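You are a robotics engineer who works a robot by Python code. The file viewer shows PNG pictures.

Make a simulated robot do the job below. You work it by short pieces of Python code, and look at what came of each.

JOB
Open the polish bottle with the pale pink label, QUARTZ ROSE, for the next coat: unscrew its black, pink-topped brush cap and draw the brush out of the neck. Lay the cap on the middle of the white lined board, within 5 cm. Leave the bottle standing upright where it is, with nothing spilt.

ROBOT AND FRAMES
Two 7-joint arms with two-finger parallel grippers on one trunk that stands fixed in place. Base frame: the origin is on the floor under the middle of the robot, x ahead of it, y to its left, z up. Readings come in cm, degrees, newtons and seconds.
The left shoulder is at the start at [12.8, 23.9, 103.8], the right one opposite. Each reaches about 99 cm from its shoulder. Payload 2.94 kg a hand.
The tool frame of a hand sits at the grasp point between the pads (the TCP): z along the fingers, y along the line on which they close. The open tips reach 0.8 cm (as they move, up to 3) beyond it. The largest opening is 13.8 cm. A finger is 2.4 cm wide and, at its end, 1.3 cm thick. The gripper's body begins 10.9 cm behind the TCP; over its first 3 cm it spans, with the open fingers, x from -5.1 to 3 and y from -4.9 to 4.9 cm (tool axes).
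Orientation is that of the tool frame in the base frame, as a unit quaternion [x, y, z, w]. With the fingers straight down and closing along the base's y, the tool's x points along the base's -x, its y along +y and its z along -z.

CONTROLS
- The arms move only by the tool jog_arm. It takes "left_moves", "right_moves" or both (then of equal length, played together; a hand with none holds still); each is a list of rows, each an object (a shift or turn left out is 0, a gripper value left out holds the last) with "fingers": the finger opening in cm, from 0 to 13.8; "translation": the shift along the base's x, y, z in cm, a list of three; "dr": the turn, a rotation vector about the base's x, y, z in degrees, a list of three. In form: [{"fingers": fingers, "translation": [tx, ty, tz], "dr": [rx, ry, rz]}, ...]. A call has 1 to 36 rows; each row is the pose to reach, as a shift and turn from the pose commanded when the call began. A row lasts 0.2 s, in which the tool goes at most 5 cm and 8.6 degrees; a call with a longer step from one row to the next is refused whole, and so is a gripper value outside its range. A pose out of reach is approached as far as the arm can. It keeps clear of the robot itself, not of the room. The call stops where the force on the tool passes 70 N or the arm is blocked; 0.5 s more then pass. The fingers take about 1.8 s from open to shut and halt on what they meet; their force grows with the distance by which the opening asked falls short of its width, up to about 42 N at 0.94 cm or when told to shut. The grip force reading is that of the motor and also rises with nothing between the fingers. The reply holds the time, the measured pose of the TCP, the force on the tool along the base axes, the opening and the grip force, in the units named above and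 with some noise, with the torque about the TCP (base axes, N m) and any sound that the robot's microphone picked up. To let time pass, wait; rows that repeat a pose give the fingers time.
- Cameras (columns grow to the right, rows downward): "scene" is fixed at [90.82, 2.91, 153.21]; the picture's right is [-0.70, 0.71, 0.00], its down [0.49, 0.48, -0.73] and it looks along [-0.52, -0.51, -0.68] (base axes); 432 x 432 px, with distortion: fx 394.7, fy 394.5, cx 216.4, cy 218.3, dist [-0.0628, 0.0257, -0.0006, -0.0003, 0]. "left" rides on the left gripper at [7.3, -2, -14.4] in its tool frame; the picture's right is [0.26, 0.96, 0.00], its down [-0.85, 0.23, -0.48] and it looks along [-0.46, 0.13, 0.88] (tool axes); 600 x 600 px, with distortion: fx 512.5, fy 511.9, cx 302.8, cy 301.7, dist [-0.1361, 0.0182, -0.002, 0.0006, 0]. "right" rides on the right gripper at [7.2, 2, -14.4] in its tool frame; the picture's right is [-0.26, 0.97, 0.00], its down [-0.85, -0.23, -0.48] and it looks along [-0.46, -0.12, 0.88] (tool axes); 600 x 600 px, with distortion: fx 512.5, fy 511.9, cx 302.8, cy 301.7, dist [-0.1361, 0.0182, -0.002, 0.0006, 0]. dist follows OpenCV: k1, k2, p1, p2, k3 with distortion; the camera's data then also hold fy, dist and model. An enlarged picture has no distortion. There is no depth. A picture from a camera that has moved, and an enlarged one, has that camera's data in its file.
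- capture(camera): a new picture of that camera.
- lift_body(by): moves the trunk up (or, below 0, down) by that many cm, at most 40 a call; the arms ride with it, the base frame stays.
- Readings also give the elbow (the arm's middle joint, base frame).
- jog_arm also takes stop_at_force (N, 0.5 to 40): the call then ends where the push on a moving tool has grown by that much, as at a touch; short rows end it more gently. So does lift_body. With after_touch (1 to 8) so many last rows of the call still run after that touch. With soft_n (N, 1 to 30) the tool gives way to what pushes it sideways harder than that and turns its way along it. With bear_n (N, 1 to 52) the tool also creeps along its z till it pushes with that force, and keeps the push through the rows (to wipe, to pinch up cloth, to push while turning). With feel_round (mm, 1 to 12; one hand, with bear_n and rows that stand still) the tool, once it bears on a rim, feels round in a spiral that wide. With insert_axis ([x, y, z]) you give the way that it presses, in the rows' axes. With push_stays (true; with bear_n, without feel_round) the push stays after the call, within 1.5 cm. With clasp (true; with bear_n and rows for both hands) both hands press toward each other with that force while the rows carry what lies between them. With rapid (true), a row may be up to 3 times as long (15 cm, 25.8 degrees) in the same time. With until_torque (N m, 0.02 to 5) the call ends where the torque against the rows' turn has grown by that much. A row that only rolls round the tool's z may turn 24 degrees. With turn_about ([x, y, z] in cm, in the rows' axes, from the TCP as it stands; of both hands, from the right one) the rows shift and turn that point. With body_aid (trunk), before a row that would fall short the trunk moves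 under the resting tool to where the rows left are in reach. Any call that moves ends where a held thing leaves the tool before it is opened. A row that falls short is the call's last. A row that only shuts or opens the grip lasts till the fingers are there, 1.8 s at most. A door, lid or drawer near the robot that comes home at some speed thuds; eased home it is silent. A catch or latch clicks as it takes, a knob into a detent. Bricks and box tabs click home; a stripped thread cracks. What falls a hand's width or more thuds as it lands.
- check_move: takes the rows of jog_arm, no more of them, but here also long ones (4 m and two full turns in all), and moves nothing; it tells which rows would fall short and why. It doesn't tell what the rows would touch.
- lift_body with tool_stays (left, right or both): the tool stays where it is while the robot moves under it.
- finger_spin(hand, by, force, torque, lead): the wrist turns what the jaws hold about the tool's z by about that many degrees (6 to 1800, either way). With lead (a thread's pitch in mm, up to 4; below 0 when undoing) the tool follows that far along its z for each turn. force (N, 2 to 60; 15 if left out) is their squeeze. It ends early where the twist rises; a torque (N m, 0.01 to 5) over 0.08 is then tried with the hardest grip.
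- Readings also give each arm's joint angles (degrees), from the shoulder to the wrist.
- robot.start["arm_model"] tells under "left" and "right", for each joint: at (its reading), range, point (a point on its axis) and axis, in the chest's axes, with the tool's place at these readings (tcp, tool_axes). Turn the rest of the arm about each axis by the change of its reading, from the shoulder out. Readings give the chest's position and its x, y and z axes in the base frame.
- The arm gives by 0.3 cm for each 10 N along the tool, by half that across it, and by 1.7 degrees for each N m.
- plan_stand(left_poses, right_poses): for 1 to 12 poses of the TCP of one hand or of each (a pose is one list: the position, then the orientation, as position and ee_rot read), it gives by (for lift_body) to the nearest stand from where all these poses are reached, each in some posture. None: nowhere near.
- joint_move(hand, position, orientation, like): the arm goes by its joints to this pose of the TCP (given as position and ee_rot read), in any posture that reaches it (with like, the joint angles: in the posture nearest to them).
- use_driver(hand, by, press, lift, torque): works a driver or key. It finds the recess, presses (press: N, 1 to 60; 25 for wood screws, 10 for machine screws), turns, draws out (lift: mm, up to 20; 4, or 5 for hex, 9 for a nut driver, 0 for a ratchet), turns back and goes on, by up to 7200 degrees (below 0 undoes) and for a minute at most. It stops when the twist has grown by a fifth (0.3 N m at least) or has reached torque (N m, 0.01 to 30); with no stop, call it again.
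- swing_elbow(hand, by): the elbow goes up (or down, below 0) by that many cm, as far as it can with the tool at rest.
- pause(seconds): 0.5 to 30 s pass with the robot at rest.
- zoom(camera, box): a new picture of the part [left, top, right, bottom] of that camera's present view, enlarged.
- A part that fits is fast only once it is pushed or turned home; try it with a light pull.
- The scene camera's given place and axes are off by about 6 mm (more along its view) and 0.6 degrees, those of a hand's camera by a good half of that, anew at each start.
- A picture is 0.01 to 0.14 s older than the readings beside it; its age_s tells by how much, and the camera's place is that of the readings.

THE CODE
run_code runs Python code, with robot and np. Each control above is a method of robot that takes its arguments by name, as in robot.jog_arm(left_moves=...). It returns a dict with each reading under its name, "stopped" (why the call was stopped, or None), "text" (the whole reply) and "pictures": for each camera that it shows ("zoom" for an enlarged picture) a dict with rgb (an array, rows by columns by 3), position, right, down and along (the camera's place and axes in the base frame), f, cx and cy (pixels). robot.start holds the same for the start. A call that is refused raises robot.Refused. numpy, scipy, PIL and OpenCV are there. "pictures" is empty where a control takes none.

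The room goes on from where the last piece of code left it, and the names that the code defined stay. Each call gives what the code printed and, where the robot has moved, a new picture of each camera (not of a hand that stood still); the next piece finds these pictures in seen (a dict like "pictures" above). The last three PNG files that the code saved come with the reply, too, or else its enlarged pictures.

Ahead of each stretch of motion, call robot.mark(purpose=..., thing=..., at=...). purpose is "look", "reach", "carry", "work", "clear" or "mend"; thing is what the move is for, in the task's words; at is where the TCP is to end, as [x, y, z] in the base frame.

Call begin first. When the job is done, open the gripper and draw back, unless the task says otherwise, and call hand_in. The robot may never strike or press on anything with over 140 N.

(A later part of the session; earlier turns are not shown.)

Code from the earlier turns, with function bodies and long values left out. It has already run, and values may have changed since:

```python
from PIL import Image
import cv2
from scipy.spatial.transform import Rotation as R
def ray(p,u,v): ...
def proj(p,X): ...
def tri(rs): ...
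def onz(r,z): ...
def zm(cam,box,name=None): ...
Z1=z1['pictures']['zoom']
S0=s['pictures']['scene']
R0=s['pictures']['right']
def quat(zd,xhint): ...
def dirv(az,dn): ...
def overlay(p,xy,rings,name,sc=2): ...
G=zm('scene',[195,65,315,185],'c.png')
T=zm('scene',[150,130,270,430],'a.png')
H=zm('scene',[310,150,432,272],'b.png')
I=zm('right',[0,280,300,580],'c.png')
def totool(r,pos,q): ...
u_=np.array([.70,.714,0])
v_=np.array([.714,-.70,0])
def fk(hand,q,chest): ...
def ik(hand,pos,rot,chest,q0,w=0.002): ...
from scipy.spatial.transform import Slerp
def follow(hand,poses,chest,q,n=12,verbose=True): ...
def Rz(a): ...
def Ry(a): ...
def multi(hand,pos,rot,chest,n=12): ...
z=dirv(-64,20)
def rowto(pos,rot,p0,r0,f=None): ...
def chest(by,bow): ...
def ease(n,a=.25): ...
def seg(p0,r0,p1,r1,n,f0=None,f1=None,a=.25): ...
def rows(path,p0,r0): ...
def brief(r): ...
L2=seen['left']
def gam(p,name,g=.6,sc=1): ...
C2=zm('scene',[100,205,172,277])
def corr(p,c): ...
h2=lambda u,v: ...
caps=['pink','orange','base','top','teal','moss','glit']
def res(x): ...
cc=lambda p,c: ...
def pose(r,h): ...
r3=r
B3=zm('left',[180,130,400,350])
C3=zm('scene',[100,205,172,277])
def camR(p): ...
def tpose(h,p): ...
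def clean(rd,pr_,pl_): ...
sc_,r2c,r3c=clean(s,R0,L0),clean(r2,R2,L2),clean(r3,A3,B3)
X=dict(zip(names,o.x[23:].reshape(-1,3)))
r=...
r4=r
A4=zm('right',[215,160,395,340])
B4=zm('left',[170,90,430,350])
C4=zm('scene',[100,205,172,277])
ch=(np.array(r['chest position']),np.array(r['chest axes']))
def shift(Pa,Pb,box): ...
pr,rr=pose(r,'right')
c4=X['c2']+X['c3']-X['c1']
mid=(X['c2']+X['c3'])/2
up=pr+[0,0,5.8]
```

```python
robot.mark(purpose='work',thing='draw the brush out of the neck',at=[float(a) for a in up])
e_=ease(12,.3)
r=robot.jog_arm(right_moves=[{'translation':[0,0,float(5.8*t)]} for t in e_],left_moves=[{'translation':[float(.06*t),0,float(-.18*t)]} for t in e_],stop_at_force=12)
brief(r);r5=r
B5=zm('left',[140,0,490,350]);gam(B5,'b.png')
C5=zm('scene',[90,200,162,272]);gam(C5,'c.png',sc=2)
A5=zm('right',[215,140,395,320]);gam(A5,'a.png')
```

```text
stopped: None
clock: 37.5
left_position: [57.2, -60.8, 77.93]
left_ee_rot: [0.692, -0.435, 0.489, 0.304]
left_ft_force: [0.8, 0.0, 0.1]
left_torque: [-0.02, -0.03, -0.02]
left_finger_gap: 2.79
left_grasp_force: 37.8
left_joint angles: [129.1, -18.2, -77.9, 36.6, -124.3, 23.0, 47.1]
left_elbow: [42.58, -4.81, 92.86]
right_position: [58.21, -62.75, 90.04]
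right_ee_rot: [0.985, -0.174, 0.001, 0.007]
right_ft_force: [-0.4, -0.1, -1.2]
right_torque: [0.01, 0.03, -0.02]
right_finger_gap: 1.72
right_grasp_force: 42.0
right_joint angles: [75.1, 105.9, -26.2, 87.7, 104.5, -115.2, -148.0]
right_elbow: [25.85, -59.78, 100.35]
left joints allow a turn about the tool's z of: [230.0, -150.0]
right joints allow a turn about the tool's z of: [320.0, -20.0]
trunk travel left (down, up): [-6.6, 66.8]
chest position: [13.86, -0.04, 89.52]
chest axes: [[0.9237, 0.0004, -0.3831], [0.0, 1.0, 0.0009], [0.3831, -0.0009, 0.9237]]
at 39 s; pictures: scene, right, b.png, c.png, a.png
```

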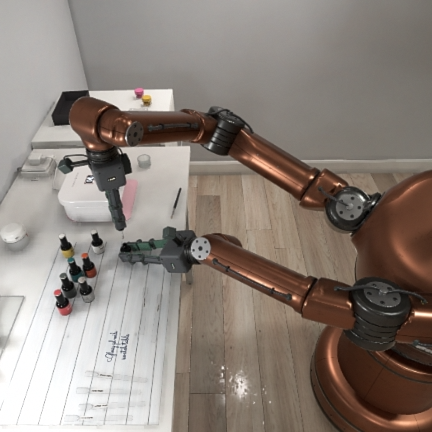

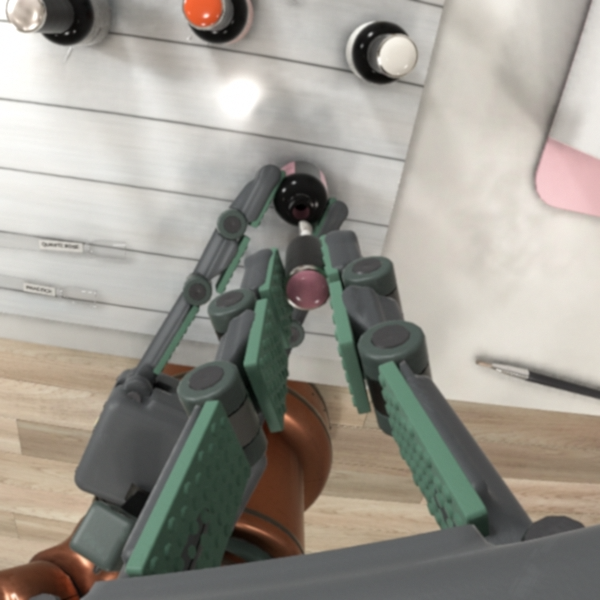

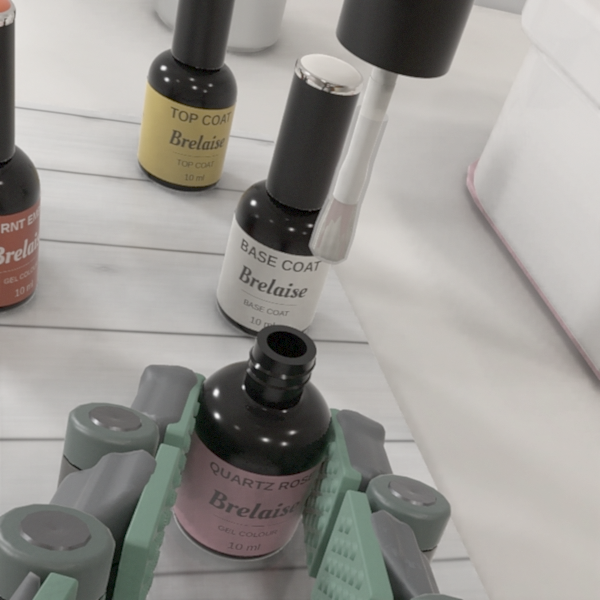

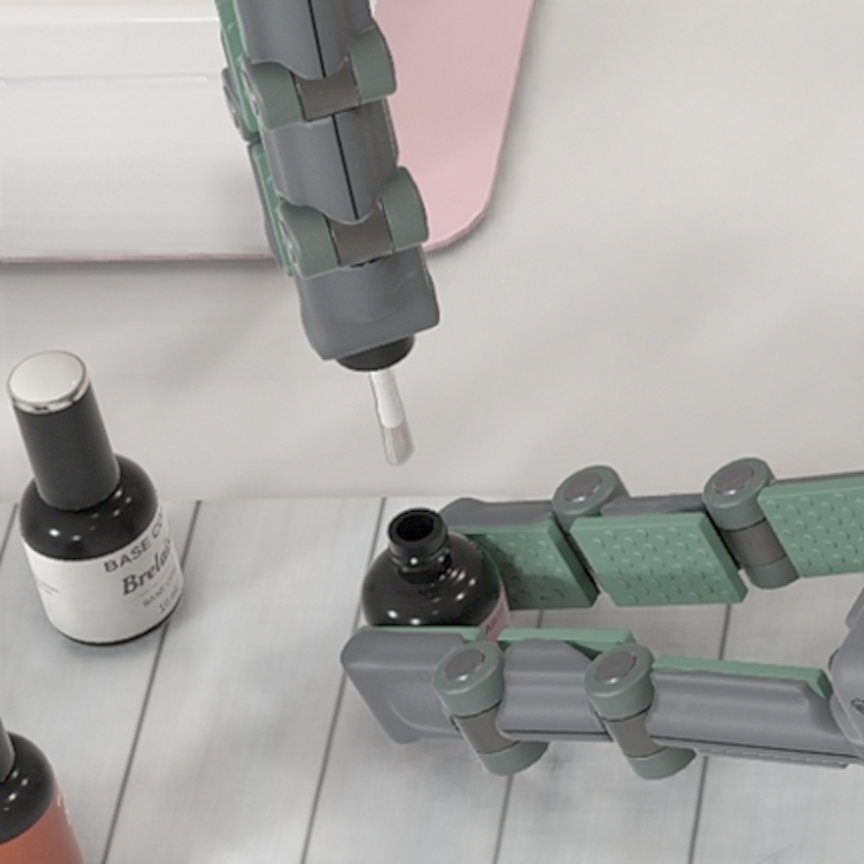

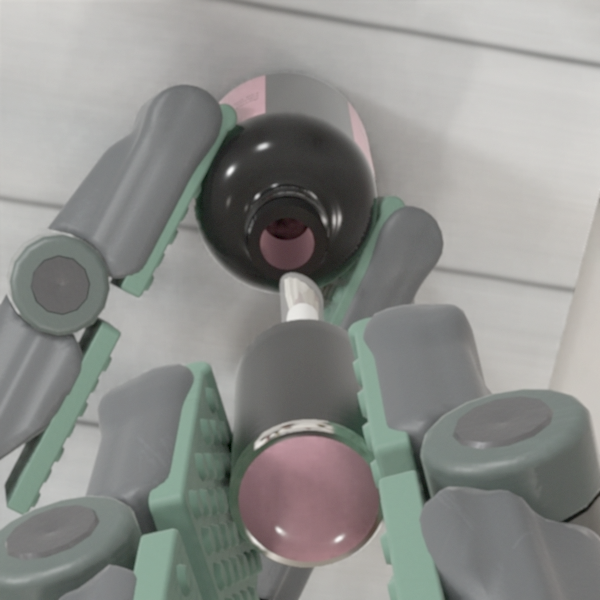

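```python
C5b=zm('scene',[100,205,172,277])
print('finger',shift(C3,C5b,(230,580,520,700)),'bottle',shift(C3,C5b,(240,525,300,560)),shift(C2,C5b,(240,525,300,560)))
pr,rr=pose(r,'right');pl,rl=pose(r,'left')
tip,e=tri([ray(cc(B5,'l'),327,258),ray(cc(C5,'s'),*h2(400,460)),ray(cc(A5,'r'),298,280)])
print(tip,e,rr.inv().apply(tip-pr),tpose('right',A5)[0])
print('neck',tri([ray(cc(B5,'l'),286,344),ray(cc(C5,'s'),*h2(415,527)),ray(cc(A5,'r'),288,243)]))
overlay(cc(C5,'s'),tip[:2],[(85.6,.88),(tip[2],.25)],'a.png',2)
overlay(cc(B5,'l'),tip[:2],[(85.6,.88),(tip[2],.25)],'b.png',1.5)
```

```text
finger (array([ 5, -1]), np.float32(0.9701866)) bottle (array([1, 1]), np.float32(0.98902255)) (array([0, 1]), np.float32(0.98820573))
[ 58.08 -62.8   81.85] [np.float64(0.05882852784010352), np.float64(0.019102682285881318), np.float64(0.04183391939725579)] [-0.14 -0.02  8.19] [ 58.09 -62.74  90.12]
neck (array([ 58.18, -62.64,  79.96]), [np.float64(0.1555518954602049), np.float64(0.026101171562739545), np.float64(0.13595305224567703)])
at 39 s; pictures: a.png, b.png
```

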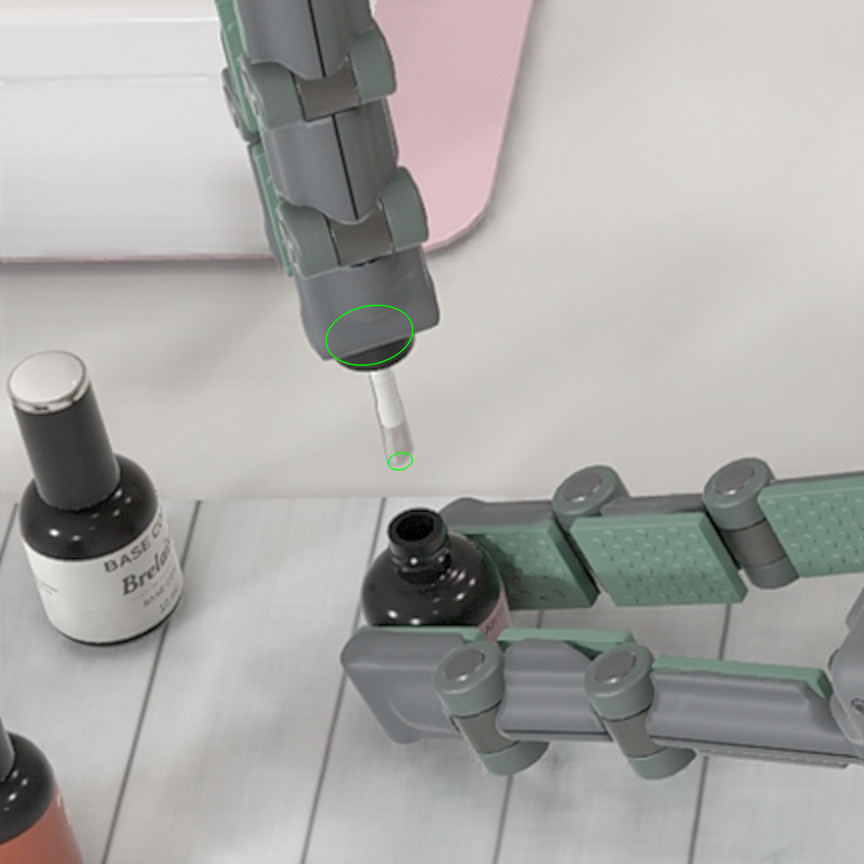

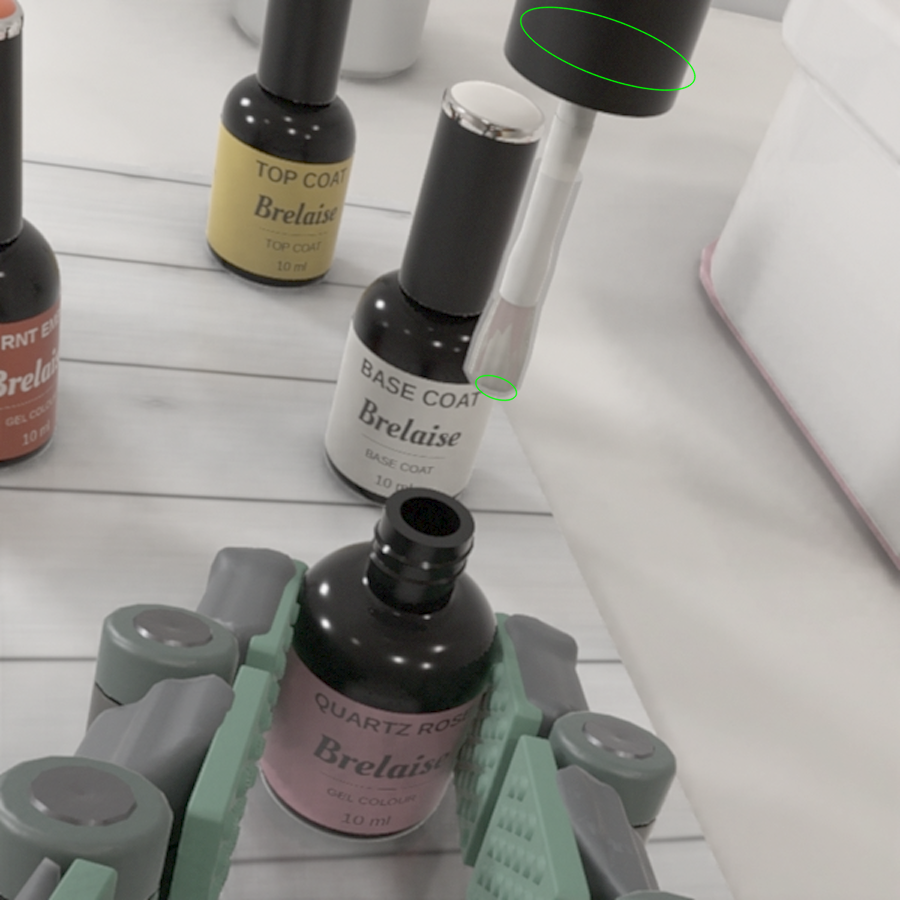

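```python
def drawbox(p,pos,rot,boxes,name,sc=2):
    im=cv2.resize(p['rgb'],None,fx=sc,fy=sc,interpolation=cv2.INTER_CUBIC).copy();im=(255*(im/255.)**0.6).astype(np.uint8)
    for (x0,x1,y0,y1,z0,z1) in boxes:
        V=np.array([[x,y,z_] for x in (x0,x1) for y in (y0,y1) for z_ in (z0,z1)]);q=(proj(p,pos+rot.apply(V))+.5)*sc-.5
        for i in range(8):
            for b in (1,2,4):
                if not i&b: cv2.line(im,tuple(int(a) for a in q[i].round()),tuple(int(a) for a in q[i|b].round()),(0,255,0),1,cv2.LINE_AA)
    Image.fromarray(im).save(name)
bxs=[(-5.1,-3,-1.6,1.6,-15,-11.5),(-3,3,-4.9,4.9,-16.5,-10.9)]
drawbox(cc(G,'s'),*pose(sc_,'right'),bxs,'a.png');drawbox(cc(H,'s'),*pose(sc_,'left'),bxs,'b.png')
print('brush on table',tri([ray(cc(T,'s'),163,124),ray(cc(I,'r'),268,33),ray(cc(seen['right'],'r'),477,363)]))
# table edge height: same edge line seen from scene and from right camera
for zz in (74.4,74.7,75.0):
    print(zz,[round(float((onz(ray(cc(p,c),*uv),zz)-mid)@v_),2) for p,c,uv in [(T,'s',(180,158)),(seen['right'],'r',(450,395)),(R0,'r',(100,232)),(L2,'l',(300,516))]])
print((X['c1']-mid)@v_)
```

```text
brush on table (array([ 40.15, -65.58,  75.3 ]), [np.float64(0.25088956421817604), np.float64(0.18007465469688783), np.float64(0.2192873634308589)])
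74.4 [-18.72, -18.25, -19.42, -17.99]
74.7 [-18.75, -18.04, -19.58, -18.06]
75.0 [-18.78, -17.82, -19.74, -18.14]
-15.925883213371785
at 39 s; pictures: a.png, b.png
```

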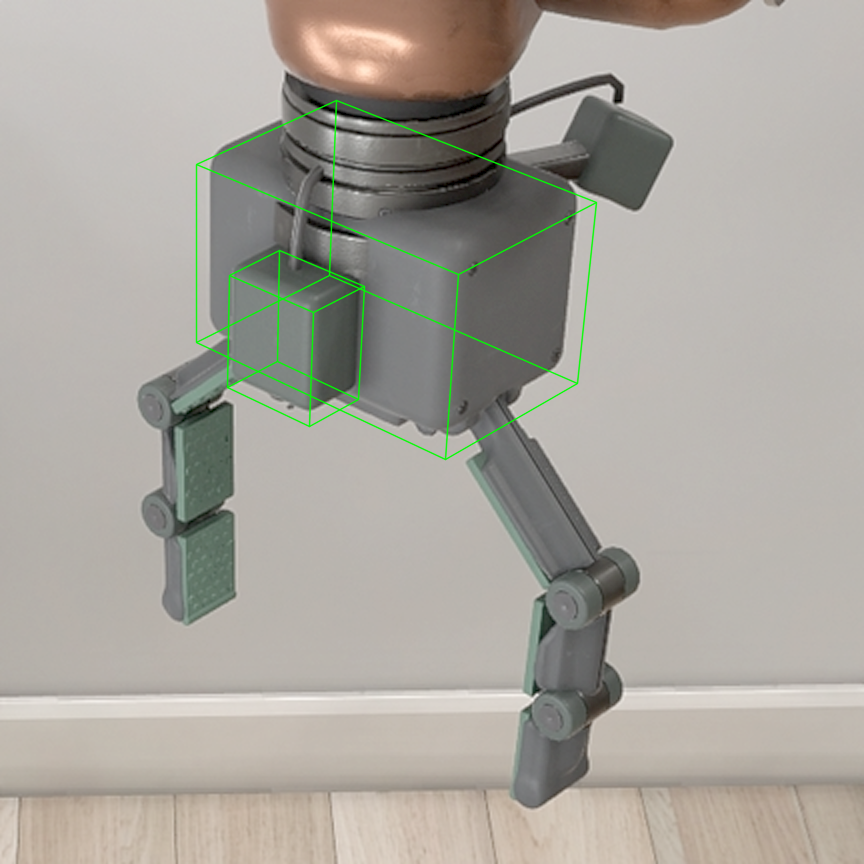

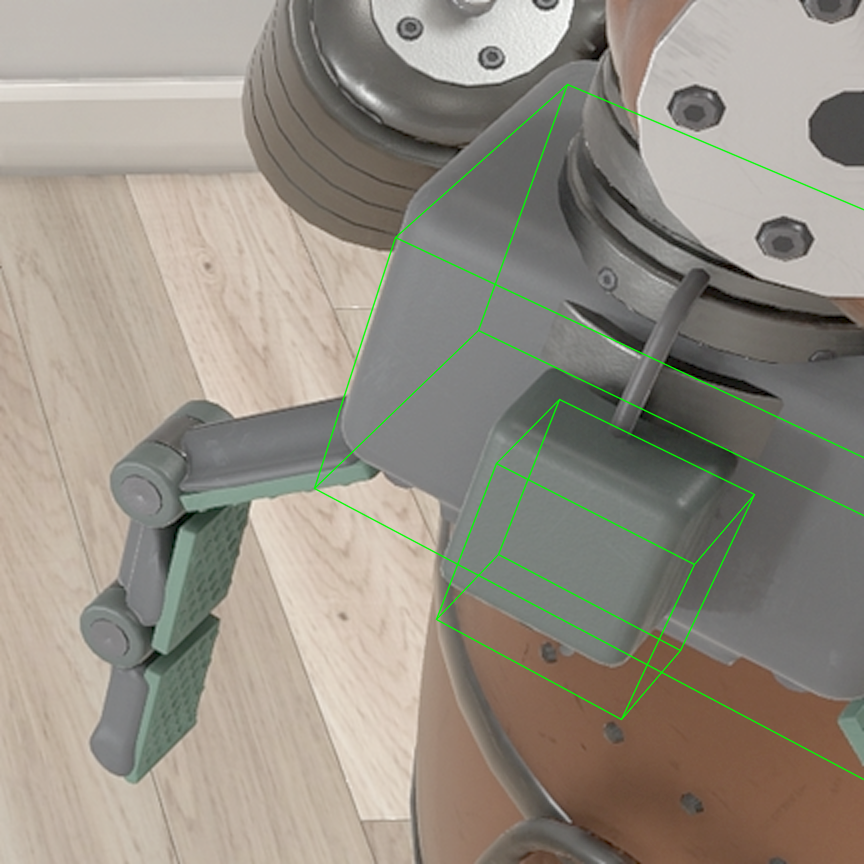

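```python
def bez(P,t):
    P=[np.array(p,float) for p in P]
    while len(P)>1:P=[a*(1-t)+b*t for a,b in zip(P[:-1],P[1:])]
    return P[0]
endL=np.array([58,-10,91.]);RL=quat(dirv(-48,30),[0,0,1]);sl=Slerp([0,1],R.concatenate([rl,RL]))
PL=[(pl,rl,5.0)]+[(bez([pl,pl-17*z+[0,0,1],endL],t),sl(min(1,t*t)),5+min(1,t*3)*2) for t in ease(18,.35)]
print([ (rl.inv().apply(p-pl)).round(1).tolist() for p,_,_ in PL[:8]])
LM=rows(PL,pl,rl);c=robot.check_move(left_moves=LM);print(c['text'])
if 'every row' in c['text']:
    robot.mark(purpose='clear',thing='QUARTZ ROSE polish bottle',at=[float(a) for a in endL])
    r=robot.jog_arm(left_moves=LM);brief(r)
    C6=zm('scene',[100,205,172,277]);gam(C6,'c.png',sc=2);print(shift(C2,C6,(240,540,400,670)))
```

```text
[[0.0, 0.0, 0.0], [0.0, -0.0, -0.1], [0.0, -0.0, -0.5], [0.1, -0.0, -1.5], [0.1, -0.2, -3.3], [0.2, -0.6, -6.0], [0.2, -1.4, -9.2], [0.1, -2.5, -12.8]]
every row is in reach
Traceback (most recent call last):
  File "code25", line 12, in <module>
    r=robot.jog_arm(left_moves=LM);brief(r)
Refused: row 13 steps farther than a row can; nothing moved
at 39 s; pictures: scene
```

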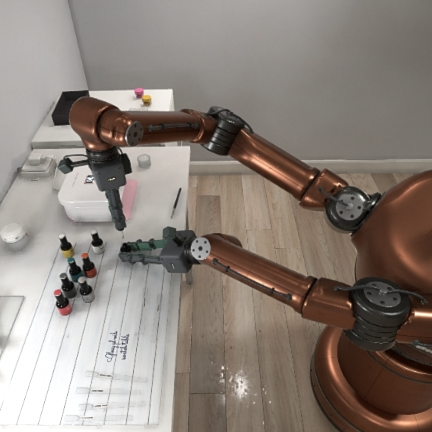

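```python
PL=[(pl,rl,5.0)]+[(bez([pl,pl-20*z+[0,0,1],endL],t),sl(min(1,t*t)),5+min(1,t*3)*2) for t in ease(21,.3)]
print(np.linalg.norm(np.diff([p for p,_,_ in PL],axis=0),axis=1).max())
LM=rows(PL,pl,rl);c=robot.check_move(left_moves=LM);print(c['text'])
if 'every row' in c['text']:
    robot.mark(purpose='clear',thing='QUARTZ ROSE polish bottle',at=[float(a) for a in endL])
    r=robot.jog_arm(left_moves=LM);brief(r)
    C6=zm('scene',[100,205,172,277]);gam(C6,'c.png',sc=2);print(shift(C2,C6,(240,540,400,670)))
```

```text
4.217751572785829
every row is in reach
stopped: None
clock: 45.4
left_position: [58.02, -10.04, 90.92]
left_ee_rot: [0.791, -0.352, 0.458, 0.204]
left_ft_force: [0.0, -0.1, 0.8]
left_torque: [0.03, -0.01, -0.02]
left_finger_gap: 6.96
left_grasp_force: 0.0
left_joint angles: [130.0, 61.1, -69.6, 126.9, -112.1, 55.6, 65.2]
left_elbow: [48.24, 40.89, 106.56]
right_position: [58.06, -62.54, 90.09]
right_ee_rot: [0.985, -0.174, 0.002, 0.007]
right_ft_force: [-0.4, -0.6, 0.0]
right_torque: [0.02, -0.04, -0.03]
right_finger_gap: 1.72
right_grasp_force: 41.7
right_joint angles: [75.2, 105.9, -26.1, 87.7, 104.6, -115.3, -148.0]
right_elbow: [25.85, -59.78, 100.35]
left joints allow a turn about the tool's z of: [260.0, -150.0]
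trunk travel left (down, up): [-6.6, 66.8]
chest position: [13.92, 0.03, 89.39]
chest axes: [[0.9234, 0.0002, -0.3837], [0.0, 1.0, 0.0004], [0.3837, -0.0003, 0.9234]]
(array([0, 1]), np.float32(0.98621255))
at 45 s; pictures: scene, left, c.png
```

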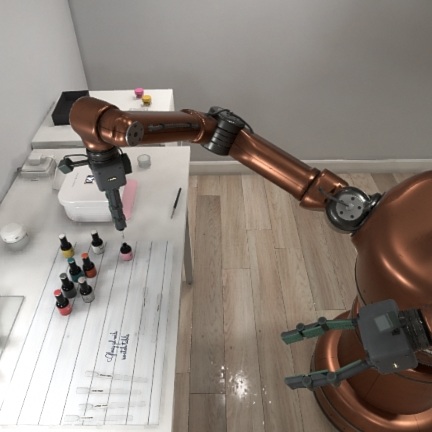

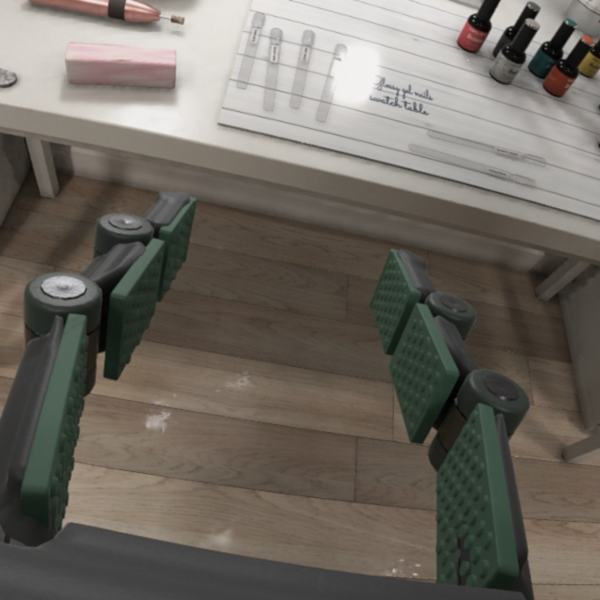

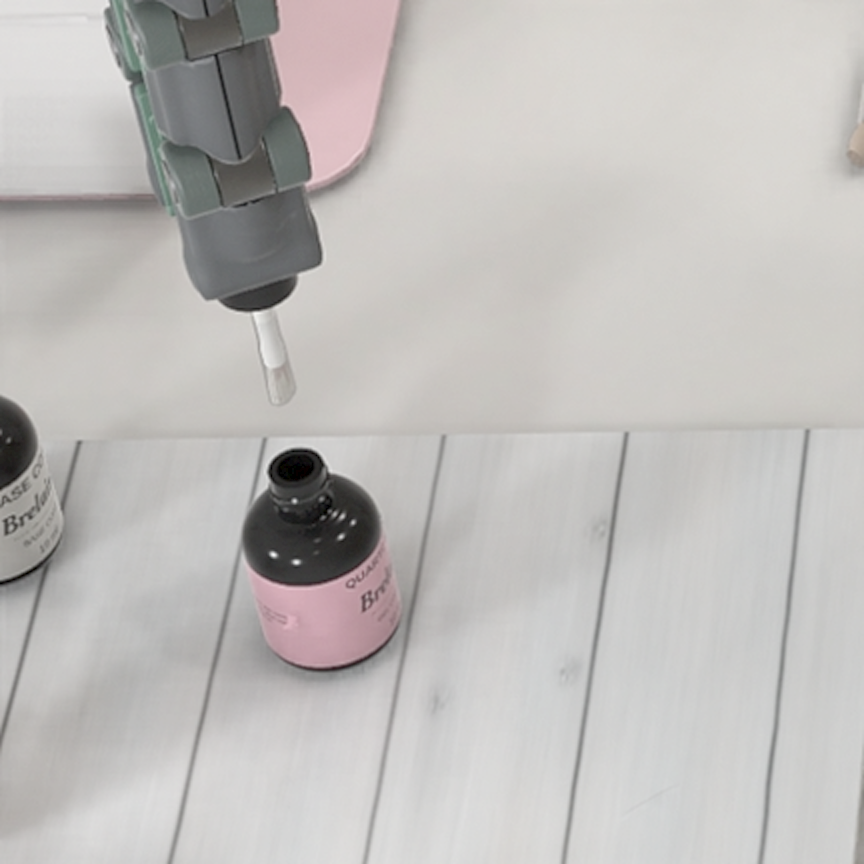

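```python
pr=np.array([58.13,-62.65,90.07]);rr=R.from_quat(r['right_ee_rot'])
az=-35;th=15.5;zl=dirv(az,th);Rl=quat(zl,[0,0,1]);zb=75.07
tipT=np.array([-.1,0,8.2])
tipEnd=np.r_[mid[:2]+3.3*dirv(az,0)[:2]+.3*u_[:2],zb+.3]
lay=tipEnd-Rl.apply(tipT);t0=pr+rr.apply(tipT)
sl=Slerp([0,1],R.concatenate([rr,Rl]))
PR=[]
for t in ease(20,.3):
    q=sl(min(1,t));tp=bez([t0,[63,-53,84],[74,-51.5,85],tipEnd+[0,0,2.2]],t);PR.append((tp-q.apply(tipT),q,None))
bots=[X[n][:2] for n in caps if n!='pink']+[np.array([78.4,-59.4])]
qj=r['right_joint angles']
for p,q,_ in PR:
    pts=p+q.apply([[0,0,k] for k in np.linspace(-10,8.2,20)])
    dmin=min(np.hypot(np.linalg.norm(pts[:,:2]-b,axis=1),np.maximum(0,pts[:,2]-82.2)).min() for b in bots)
    qj,e=ik('right',p,q,ch,qj)
    print(p,pts[-1],round(dmin,1),'box',(p+q.apply([-5.1,0,-11]))[2].round(1),qj.round(0),fk('right',qj,ch)[2][3].round(0))
RM=rows(PR,pr,rr);c=robot.check_move(right_moves=RM+[rowto(lay,Rl,pr,rr)]);print(c['text'],lay)
```

```text
[ 58.14 -62.59  90.08] [ 58.17 -62.72  81.88] 8.2 box 101.0 [  78.  107.  -30.   88.  105. -114. -148.] [ 26. -59. 101.]
[ 58.2  -62.23  90.15] [ 58.33 -62.41  81.95] 8.5 box 101.0 [  78.  108.  -30.   90.  106. -113. -147.] [ 25. -59. 101.]
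[ 58.37 -61.36  90.31] [ 58.75 -61.66  82.12] 9.0 box 101.0 [  78.  109.  -30.   93.  107. -110. -145.] [ 24. -59. 102.]
[ 58.71 -59.96  90.53] [ 59.51 -60.49  82.39] 9.6 box 100.9 [  77.  112.  -31.   97.  107. -106. -142.] [ 23. -59. 102.]
[ 59.27 -58.21  90.76] [ 60.63 -59.05  82.72] 9.4 box 100.6 [  77.  114.  -31.  103.  107. -100. -138.] [ 22. -59. 103.]
[ 60.03 -56.41  90.91] [ 62.02 -57.6   83.04] 9.4 box 100.0 [  77.  117.  -32.  109.  105.  -95. -133.] [ 20. -59. 104.]
[ 60.93 -54.79  90.91] [ 63.53 -56.34  83.29] 9.4 box 99.3 [  77.  118.  -33.  115.  102.  -90. -128.] [ 19. -59. 105.]
[ 61.91 -53.39  90.74] [ 65.1  -55.3   83.43] 8.3 box 98.2 [  77.  119.  -33.  120.   97.  -85. -123.] [ 19. -59. 105.]
[ 62.95 -52.2   90.4 ] [ 66.7  -54.46  83.46] 7.4 box 97.0 [  76.  120.  -34.  125.   92.  -81. -117.] [ 19. -58. 105.]
[ 64.02 -51.21  89.86] [ 68.29 -53.82  83.36] 6.6 box 95.5 [  75.  120.  -36.  129.   84.  -77. -110.] [ 19. -58. 105.]
[ 65.11 -50.42  89.13] [ 69.85 -53.36  83.12] 6.1 box 93.7 [  73.  120.  -37.  133.   76.  -75. -103.] [ 19. -58. 105.]
[ 66.17 -49.83  88.18] [ 71.34 -53.09  82.71] 5.8 box 91.7 [ 71. 119. -40. 136.  65. -73. -96.] [ 20. -59. 105.]
[ 67.19 -49.42  87.01] [ 72.73 -52.98  82.12] 5.8 box 89.5 [ 69. 117. -42. 138.  54. -73. -88.] [ 21. -59. 104.]
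[ 68.13 -49.2   85.6 ] [ 73.99 -53.03  81.34] 5.9 box 87.0 [ 65. 115. -45. 140.  42. -75. -82.] [ 22. -59. 103.]
[ 68.95 -49.14  83.98] [ 75.07 -53.23  80.37] 6.0 box 84.2 [ 62. 111. -47. 140.  30. -77. -76.] [ 24. -60. 101.]
[ 69.56 -49.23  82.38] [ 75.86 -53.51  79.35] 6.2 box 81.7 [ 59. 108. -50. 139.  20. -80. -72.] [ 25. -60.  99.]
[ 69.94 -49.36  81.07] [ 76.34 -53.79  78.49] 6.0 box 79.7 [ 57. 105. -52. 138.  12. -82. -69.] [ 26. -60.  97.]
[ 70.13 -49.47  80.25] [ 76.58 -53.97  77.94] 5.7 box 78.5 [ 56. 103. -53. 137.   8. -84. -68.] [ 26. -61.  96.]
[ 70.2  -49.52  79.91] [ 76.67 -54.05  77.7 ] 5.6 box 78.0 [ 55. 102. -53. 136.   6. -84. -67.] [ 27. -61.  95.]
[ 70.21 -49.53  79.86] [ 76.68 -54.06  77.67] 5.6 box 77.9 [ 55. 102. -53. 136.   6. -84. -67.] [ 27. -61.  95.]
every row is in reach [ 70.21 -49.53  77.66]
at 45 s; pictures: scene
```

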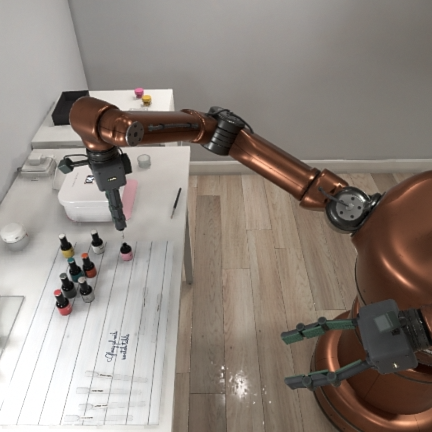

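```python
robot.mark(purpose='carry',thing='brush cap to the middle of the white lined board',at=[float(a) for a in lay])
r=robot.jog_arm(right_moves=RM);brief(r);r7=r
C7=zm('scene',[70,280,142,352]);gam(C7,'c.png',sc=2,g=.9)
A7=zm('right',[200,130,420,350]);gam(A7,'a.png',g=.9)
B7=zm('left',[380,0,580,200]);gam(B7,'b.png',g=.9)
```

```text
stopped: None
clock: 49.7
left_position: [58.04, -10.03, 90.92]
left_ee_rot: [0.791, -0.352, 0.458, 0.204]
left_ft_force: [0.6, -0.3, -0.2]
left_torque: [0.0, -0.02, 0.02]
left_finger_gap: 6.96
left_grasp_force: 0.1
left_joint angles: [130.5, 61.2, -70.3, 126.9, -112.1, 55.1, 65.5]
left_elbow: [48.15, 40.83, 106.66]
right_position: [70.25, -49.49, 79.85]
right_ee_rot: [0.76, -0.242, 0.575, 0.183]
right_ft_force: [0.9, 0.0, 0.6]
right_torque: [0.02, -0.03, 0.01]
right_finger_gap: 1.72
right_grasp_force: 41.7
right_joint angles: [49.5, 100.6, -46.1, 136.0, 6.8, -85.0, -69.1]
right_elbow: [26.54, -60.76, 94.03]
right joints allow a turn about the tool's z of: [360.0, -100.0]
trunk travel left (down, up): [-6.6, 66.8]
chest position: [13.91, 0.03, 89.43]
chest axes: [[0.9236, 0.0001, -0.3833], [0.0, 1.0, 0.0003], [0.3833, -0.0003, 0.9236]]
at 50 s; pictures: scene, right, c.png, a.png, b.png
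```

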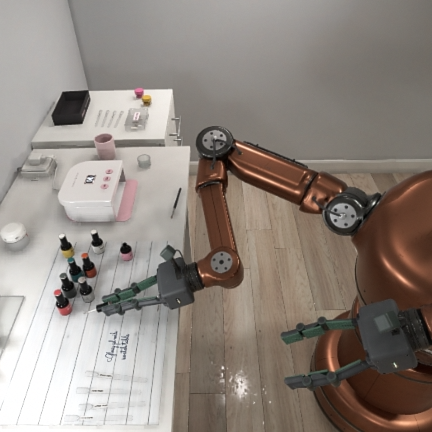

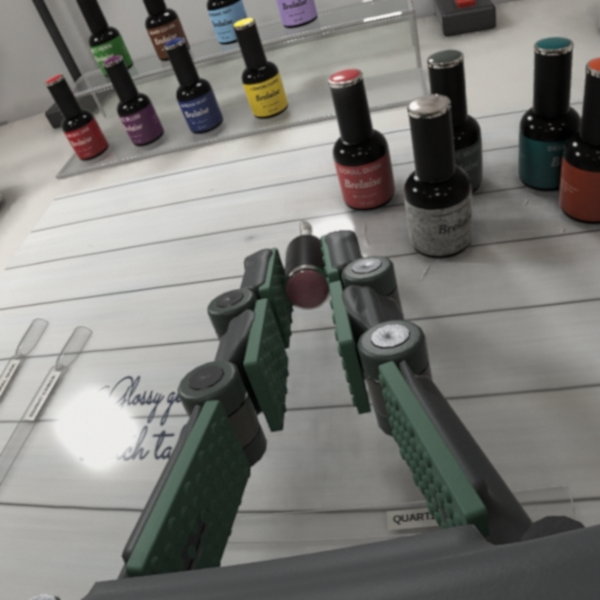

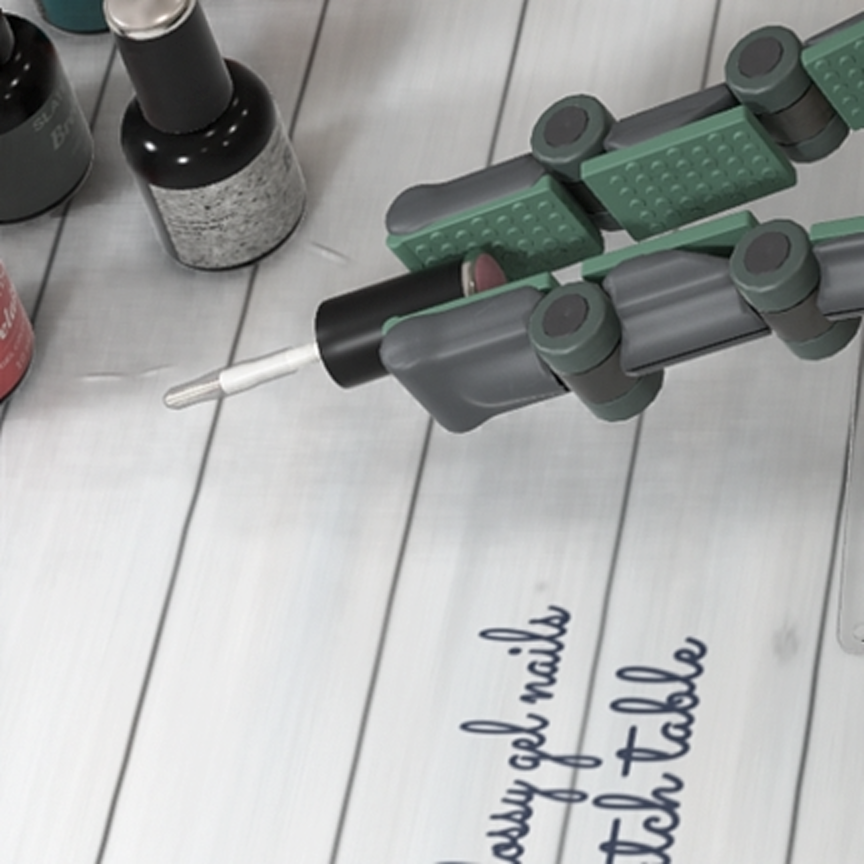

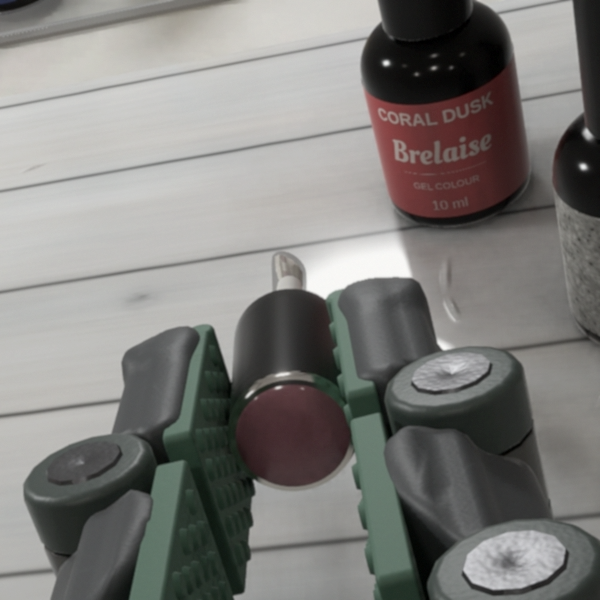

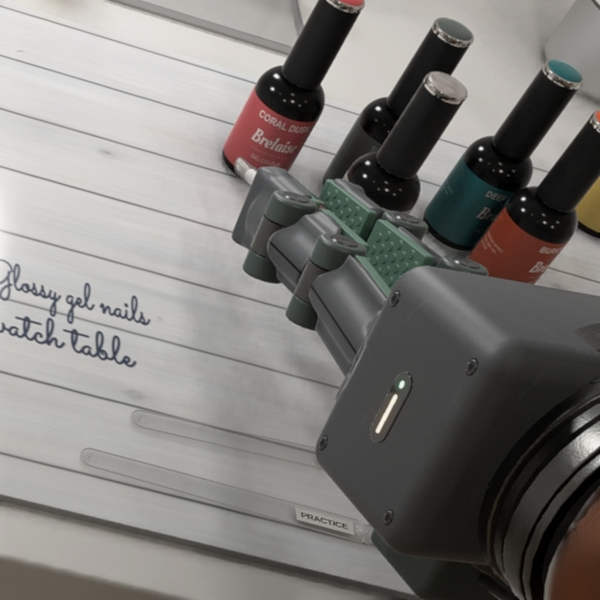

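```python
print('tip',tri([ray(cc(C7,'s'),*h2(165,402)),ray(cc(A7,'r'),287,256),ray(cc(B7,'l'),238,165)]))
print('scratch',tri([ray(cc(C7,'s'),*h2(330,252)),ray(cc(A7,'r'),447,290)]))
print('knot',tri([ray(cc(C7,'s'),*h2(195,502)),ray(cc(A7,'r'),135,298)]))
print('e',tri([ray(cc(C7,'s'),*h2(703,637)),ray(cc(B7,'l'),136,364)]))
print('glit',tri([ray(cc(Z1,'s'),166,251),ray(cc(seen['right'],'r'),429,103)]))
pr,rr=pose(r,'right');print(pr+rr.apply(tipT),pr+rr.apply([-1.2,0,3]),pr+rr.apply([-5.1,0,-11]))
```

```text
tip (array([ 76.61, -53.84,  77.57]), [np.float64(0.16932787016053527), np.float64(0.13665648798143598), np.float64(0.24957971600370957)])
scratch (array([ 72.54, -54.02,  78.51]), [np.float64(0.11503316430266827), np.float64(0.11503316430267113)])
knot (array([ 77.33, -51.22,  78.21]), [np.float64(0.06512644853847513), np.float64(0.06512644853849085)])
e (array([ 71.84, -43.69,  75.19]), [np.float64(0.20541988487618154), np.float64(0.20541988487618879)])
glit (array([ 72.6 , -58.68,  82.2 ]), [np.float64(0.01821598580778058), np.float64(0.018215985807789867)])
[ 76.67 -54.04  77.52] [ 72.34 -50.97  77.88] [ 60.48 -42.57  77.93]
at 50 s; pictures: none, as the robot has not moved
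```

```python
r=robot.jog_arm(right_moves=[{'translation':[0,0,float(-2.25*t)]} for t in ease(7,.4)],stop_at_force=3);brief(r)
C8=zm('scene',[70,280,142,352]);gam(C8,'c.png',sc=2,g=.9)
A8=zm('right',[200,130,420,350]);gam(A8,'a.png',g=.9)
B8=zm('left',[400,20,600,240]);gam(B8,'b.png',g=.8)
```

```text
stopped: None
clock: 51.5
left_position: [58.03, -10.03, 90.93]
left_ee_rot: [0.791, -0.352, 0.458, 0.204]
left_ft_force: [0.0, -0.3, 0.4]
left_torque: [-0.02, -0.01, -0.01]
left_finger_gap: 6.96
left_grasp_force: 0.0
left_joint angles: [130.5, 61.2, -70.3, 126.9, -112.1, 55.1, 65.5]
left_elbow: [48.15, 40.83, 106.66]
right_position: [70.17, -49.56, 77.5]
right_ee_rot: [0.76, -0.242, 0.574, 0.183]
right_ft_force: [-0.6, 0.5, -0.4]
right_torque: [-0.02, -0.01, 0.0]
right_finger_gap: 1.72
right_grasp_force: 42.1
right_joint angles: [47.7, 98.5, -47.6, 135.0, 3.3, -85.2, -67.9]
right_elbow: [26.69, -60.71, 92.48]
right joints allow a turn about the tool's z of: [360.0, -110.0]
trunk travel left (down, up): [-6.6, 66.8]
chest position: [13.9, 0.04, 89.43]
chest axes: [[0.9237, 0.0001, -0.3832], [0.0, 1.0, 0.0002], [0.3832, -0.0002, 0.9237]]
at 51 s; pictures: scene, right, c.png, a.png, b.png
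```

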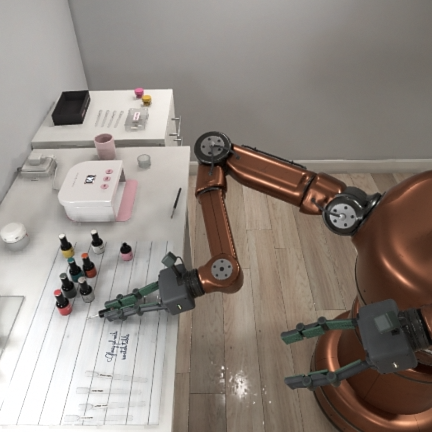

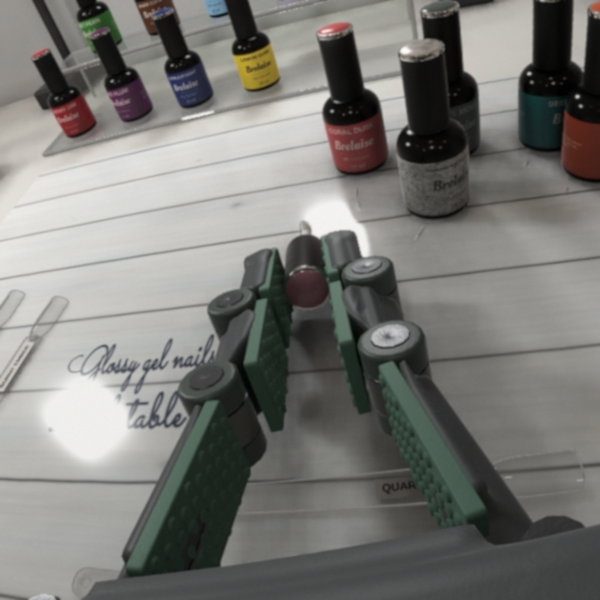

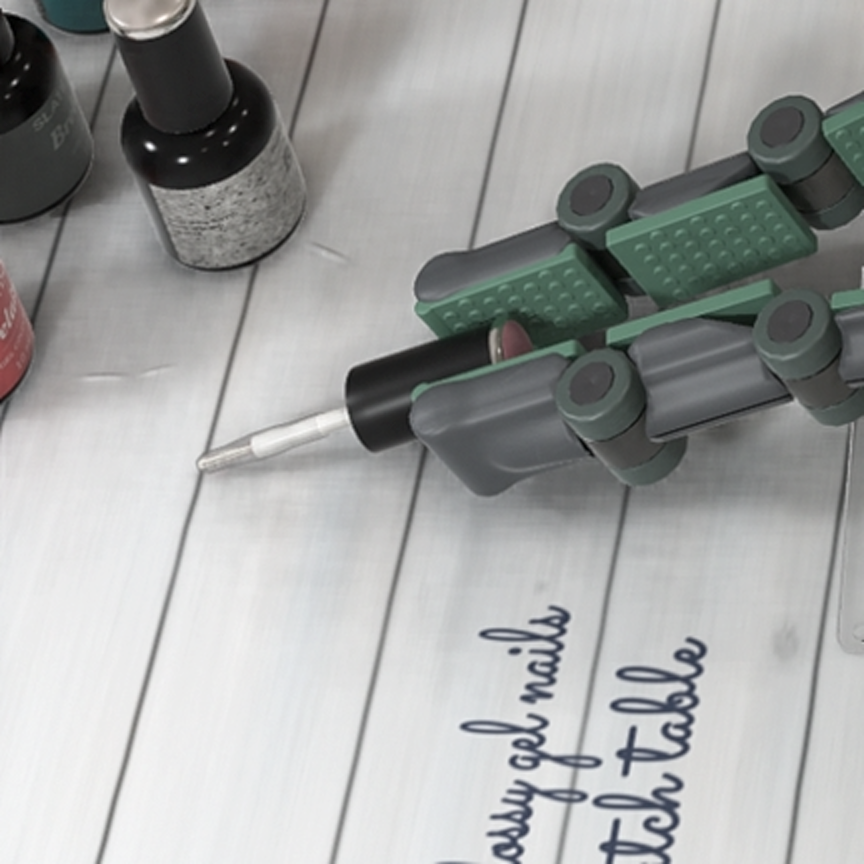

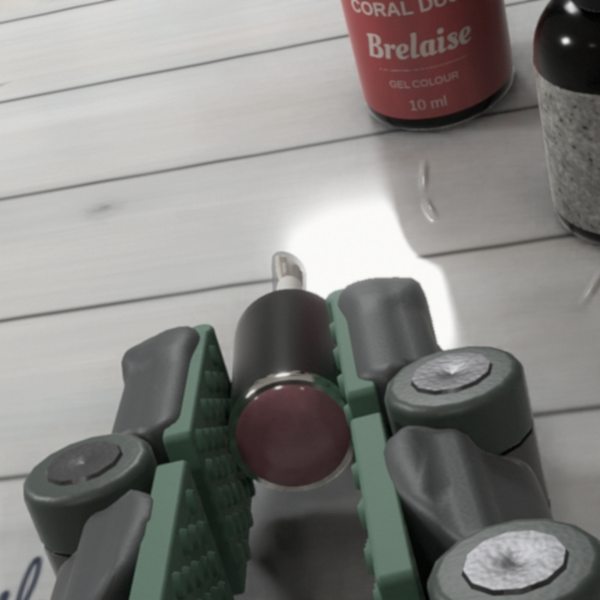

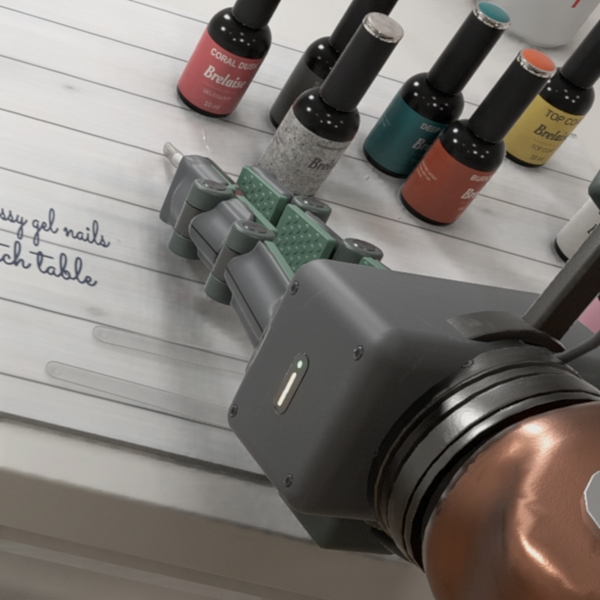

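```python
r=robot.jog_arm(right_moves=[{'fingers':2.15},{'fingers':2.15},{'fingers':2.15}]);print(r['stopped'],r['right_finger_gap'],[l for l in r['text'].split('\n') if 'sound' in l or 'clock' in l])
C9=zm('scene',[70,280,142,352]);gam(C9,'c.png',sc=2,g=.9)
A9=zm('right',[200,130,420,350]);gam(A9,'a.png',g=.9)
```

```text
None 2.24 ['clock: 52.4']
at 52 s; pictures: scene, right, c.png, a.png
```

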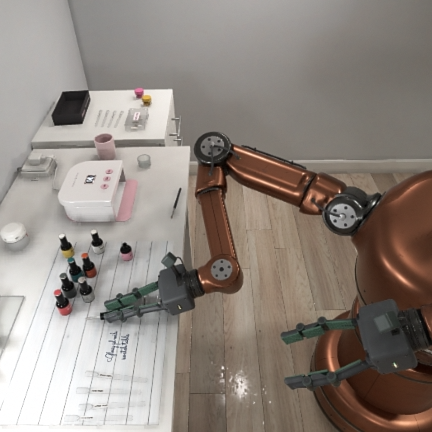

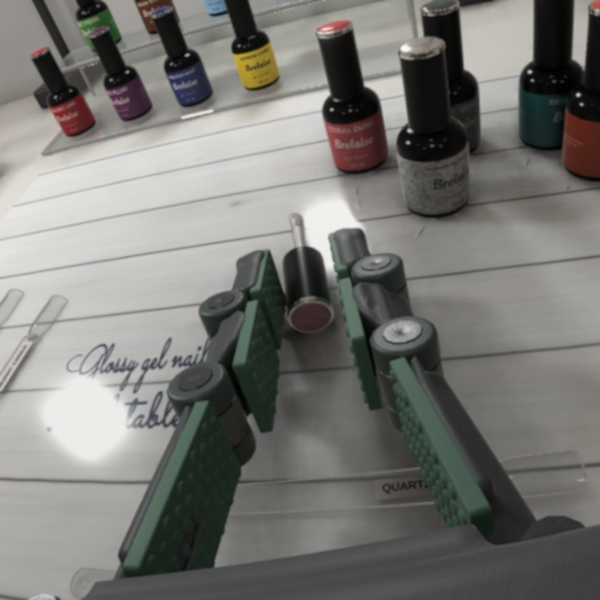

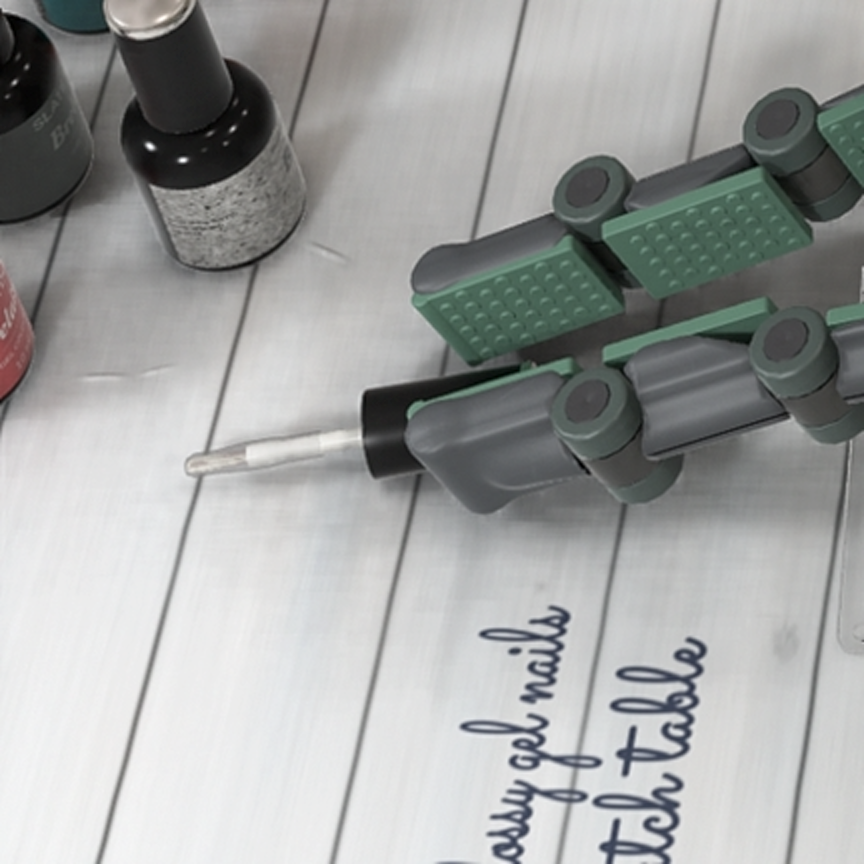

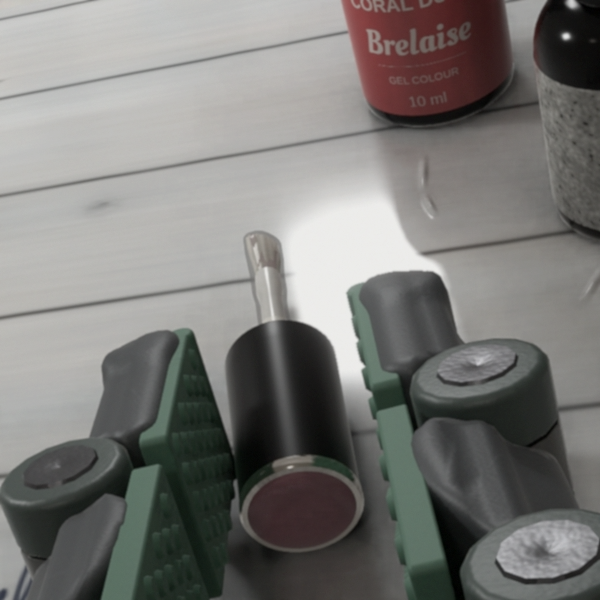

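```python
A9b=zm('right',[200,130,420,350]);print('before',shift(A9,A9b,(480,900,720,1100)))
pr,rr=pose(r,'right');endR=pr-9*dirv(az,0)+[0,0,12]
robot.mark(purpose='clear',thing='brush cap on the white lined board',at=[float(a) for a in endR])
r=robot.jog_arm(right_moves=[{'fingers':4.0}]);print(r['stopped'],r['right_finger_gap'],r['clock'])
A10=zm('right',[200,130,420,350])
import time;time.sleep(1.5)
A11=zm('right',[200,130,420,350]);gam(A11,'a.png',g=.9)
print(shift(A9b,A10,(480,900,720,1100)),shift(A10,A11,(480,900,720,1100)))
```

```text
before (array([0, 0]), np.float32(0.9992195))
None 4.02 53.9
(array([-17,   2]), np.float32(0.8363061)) (array([0, 0]), np.float32(0.99913925))
at 54 s; pictures: scene, right, a.png
```

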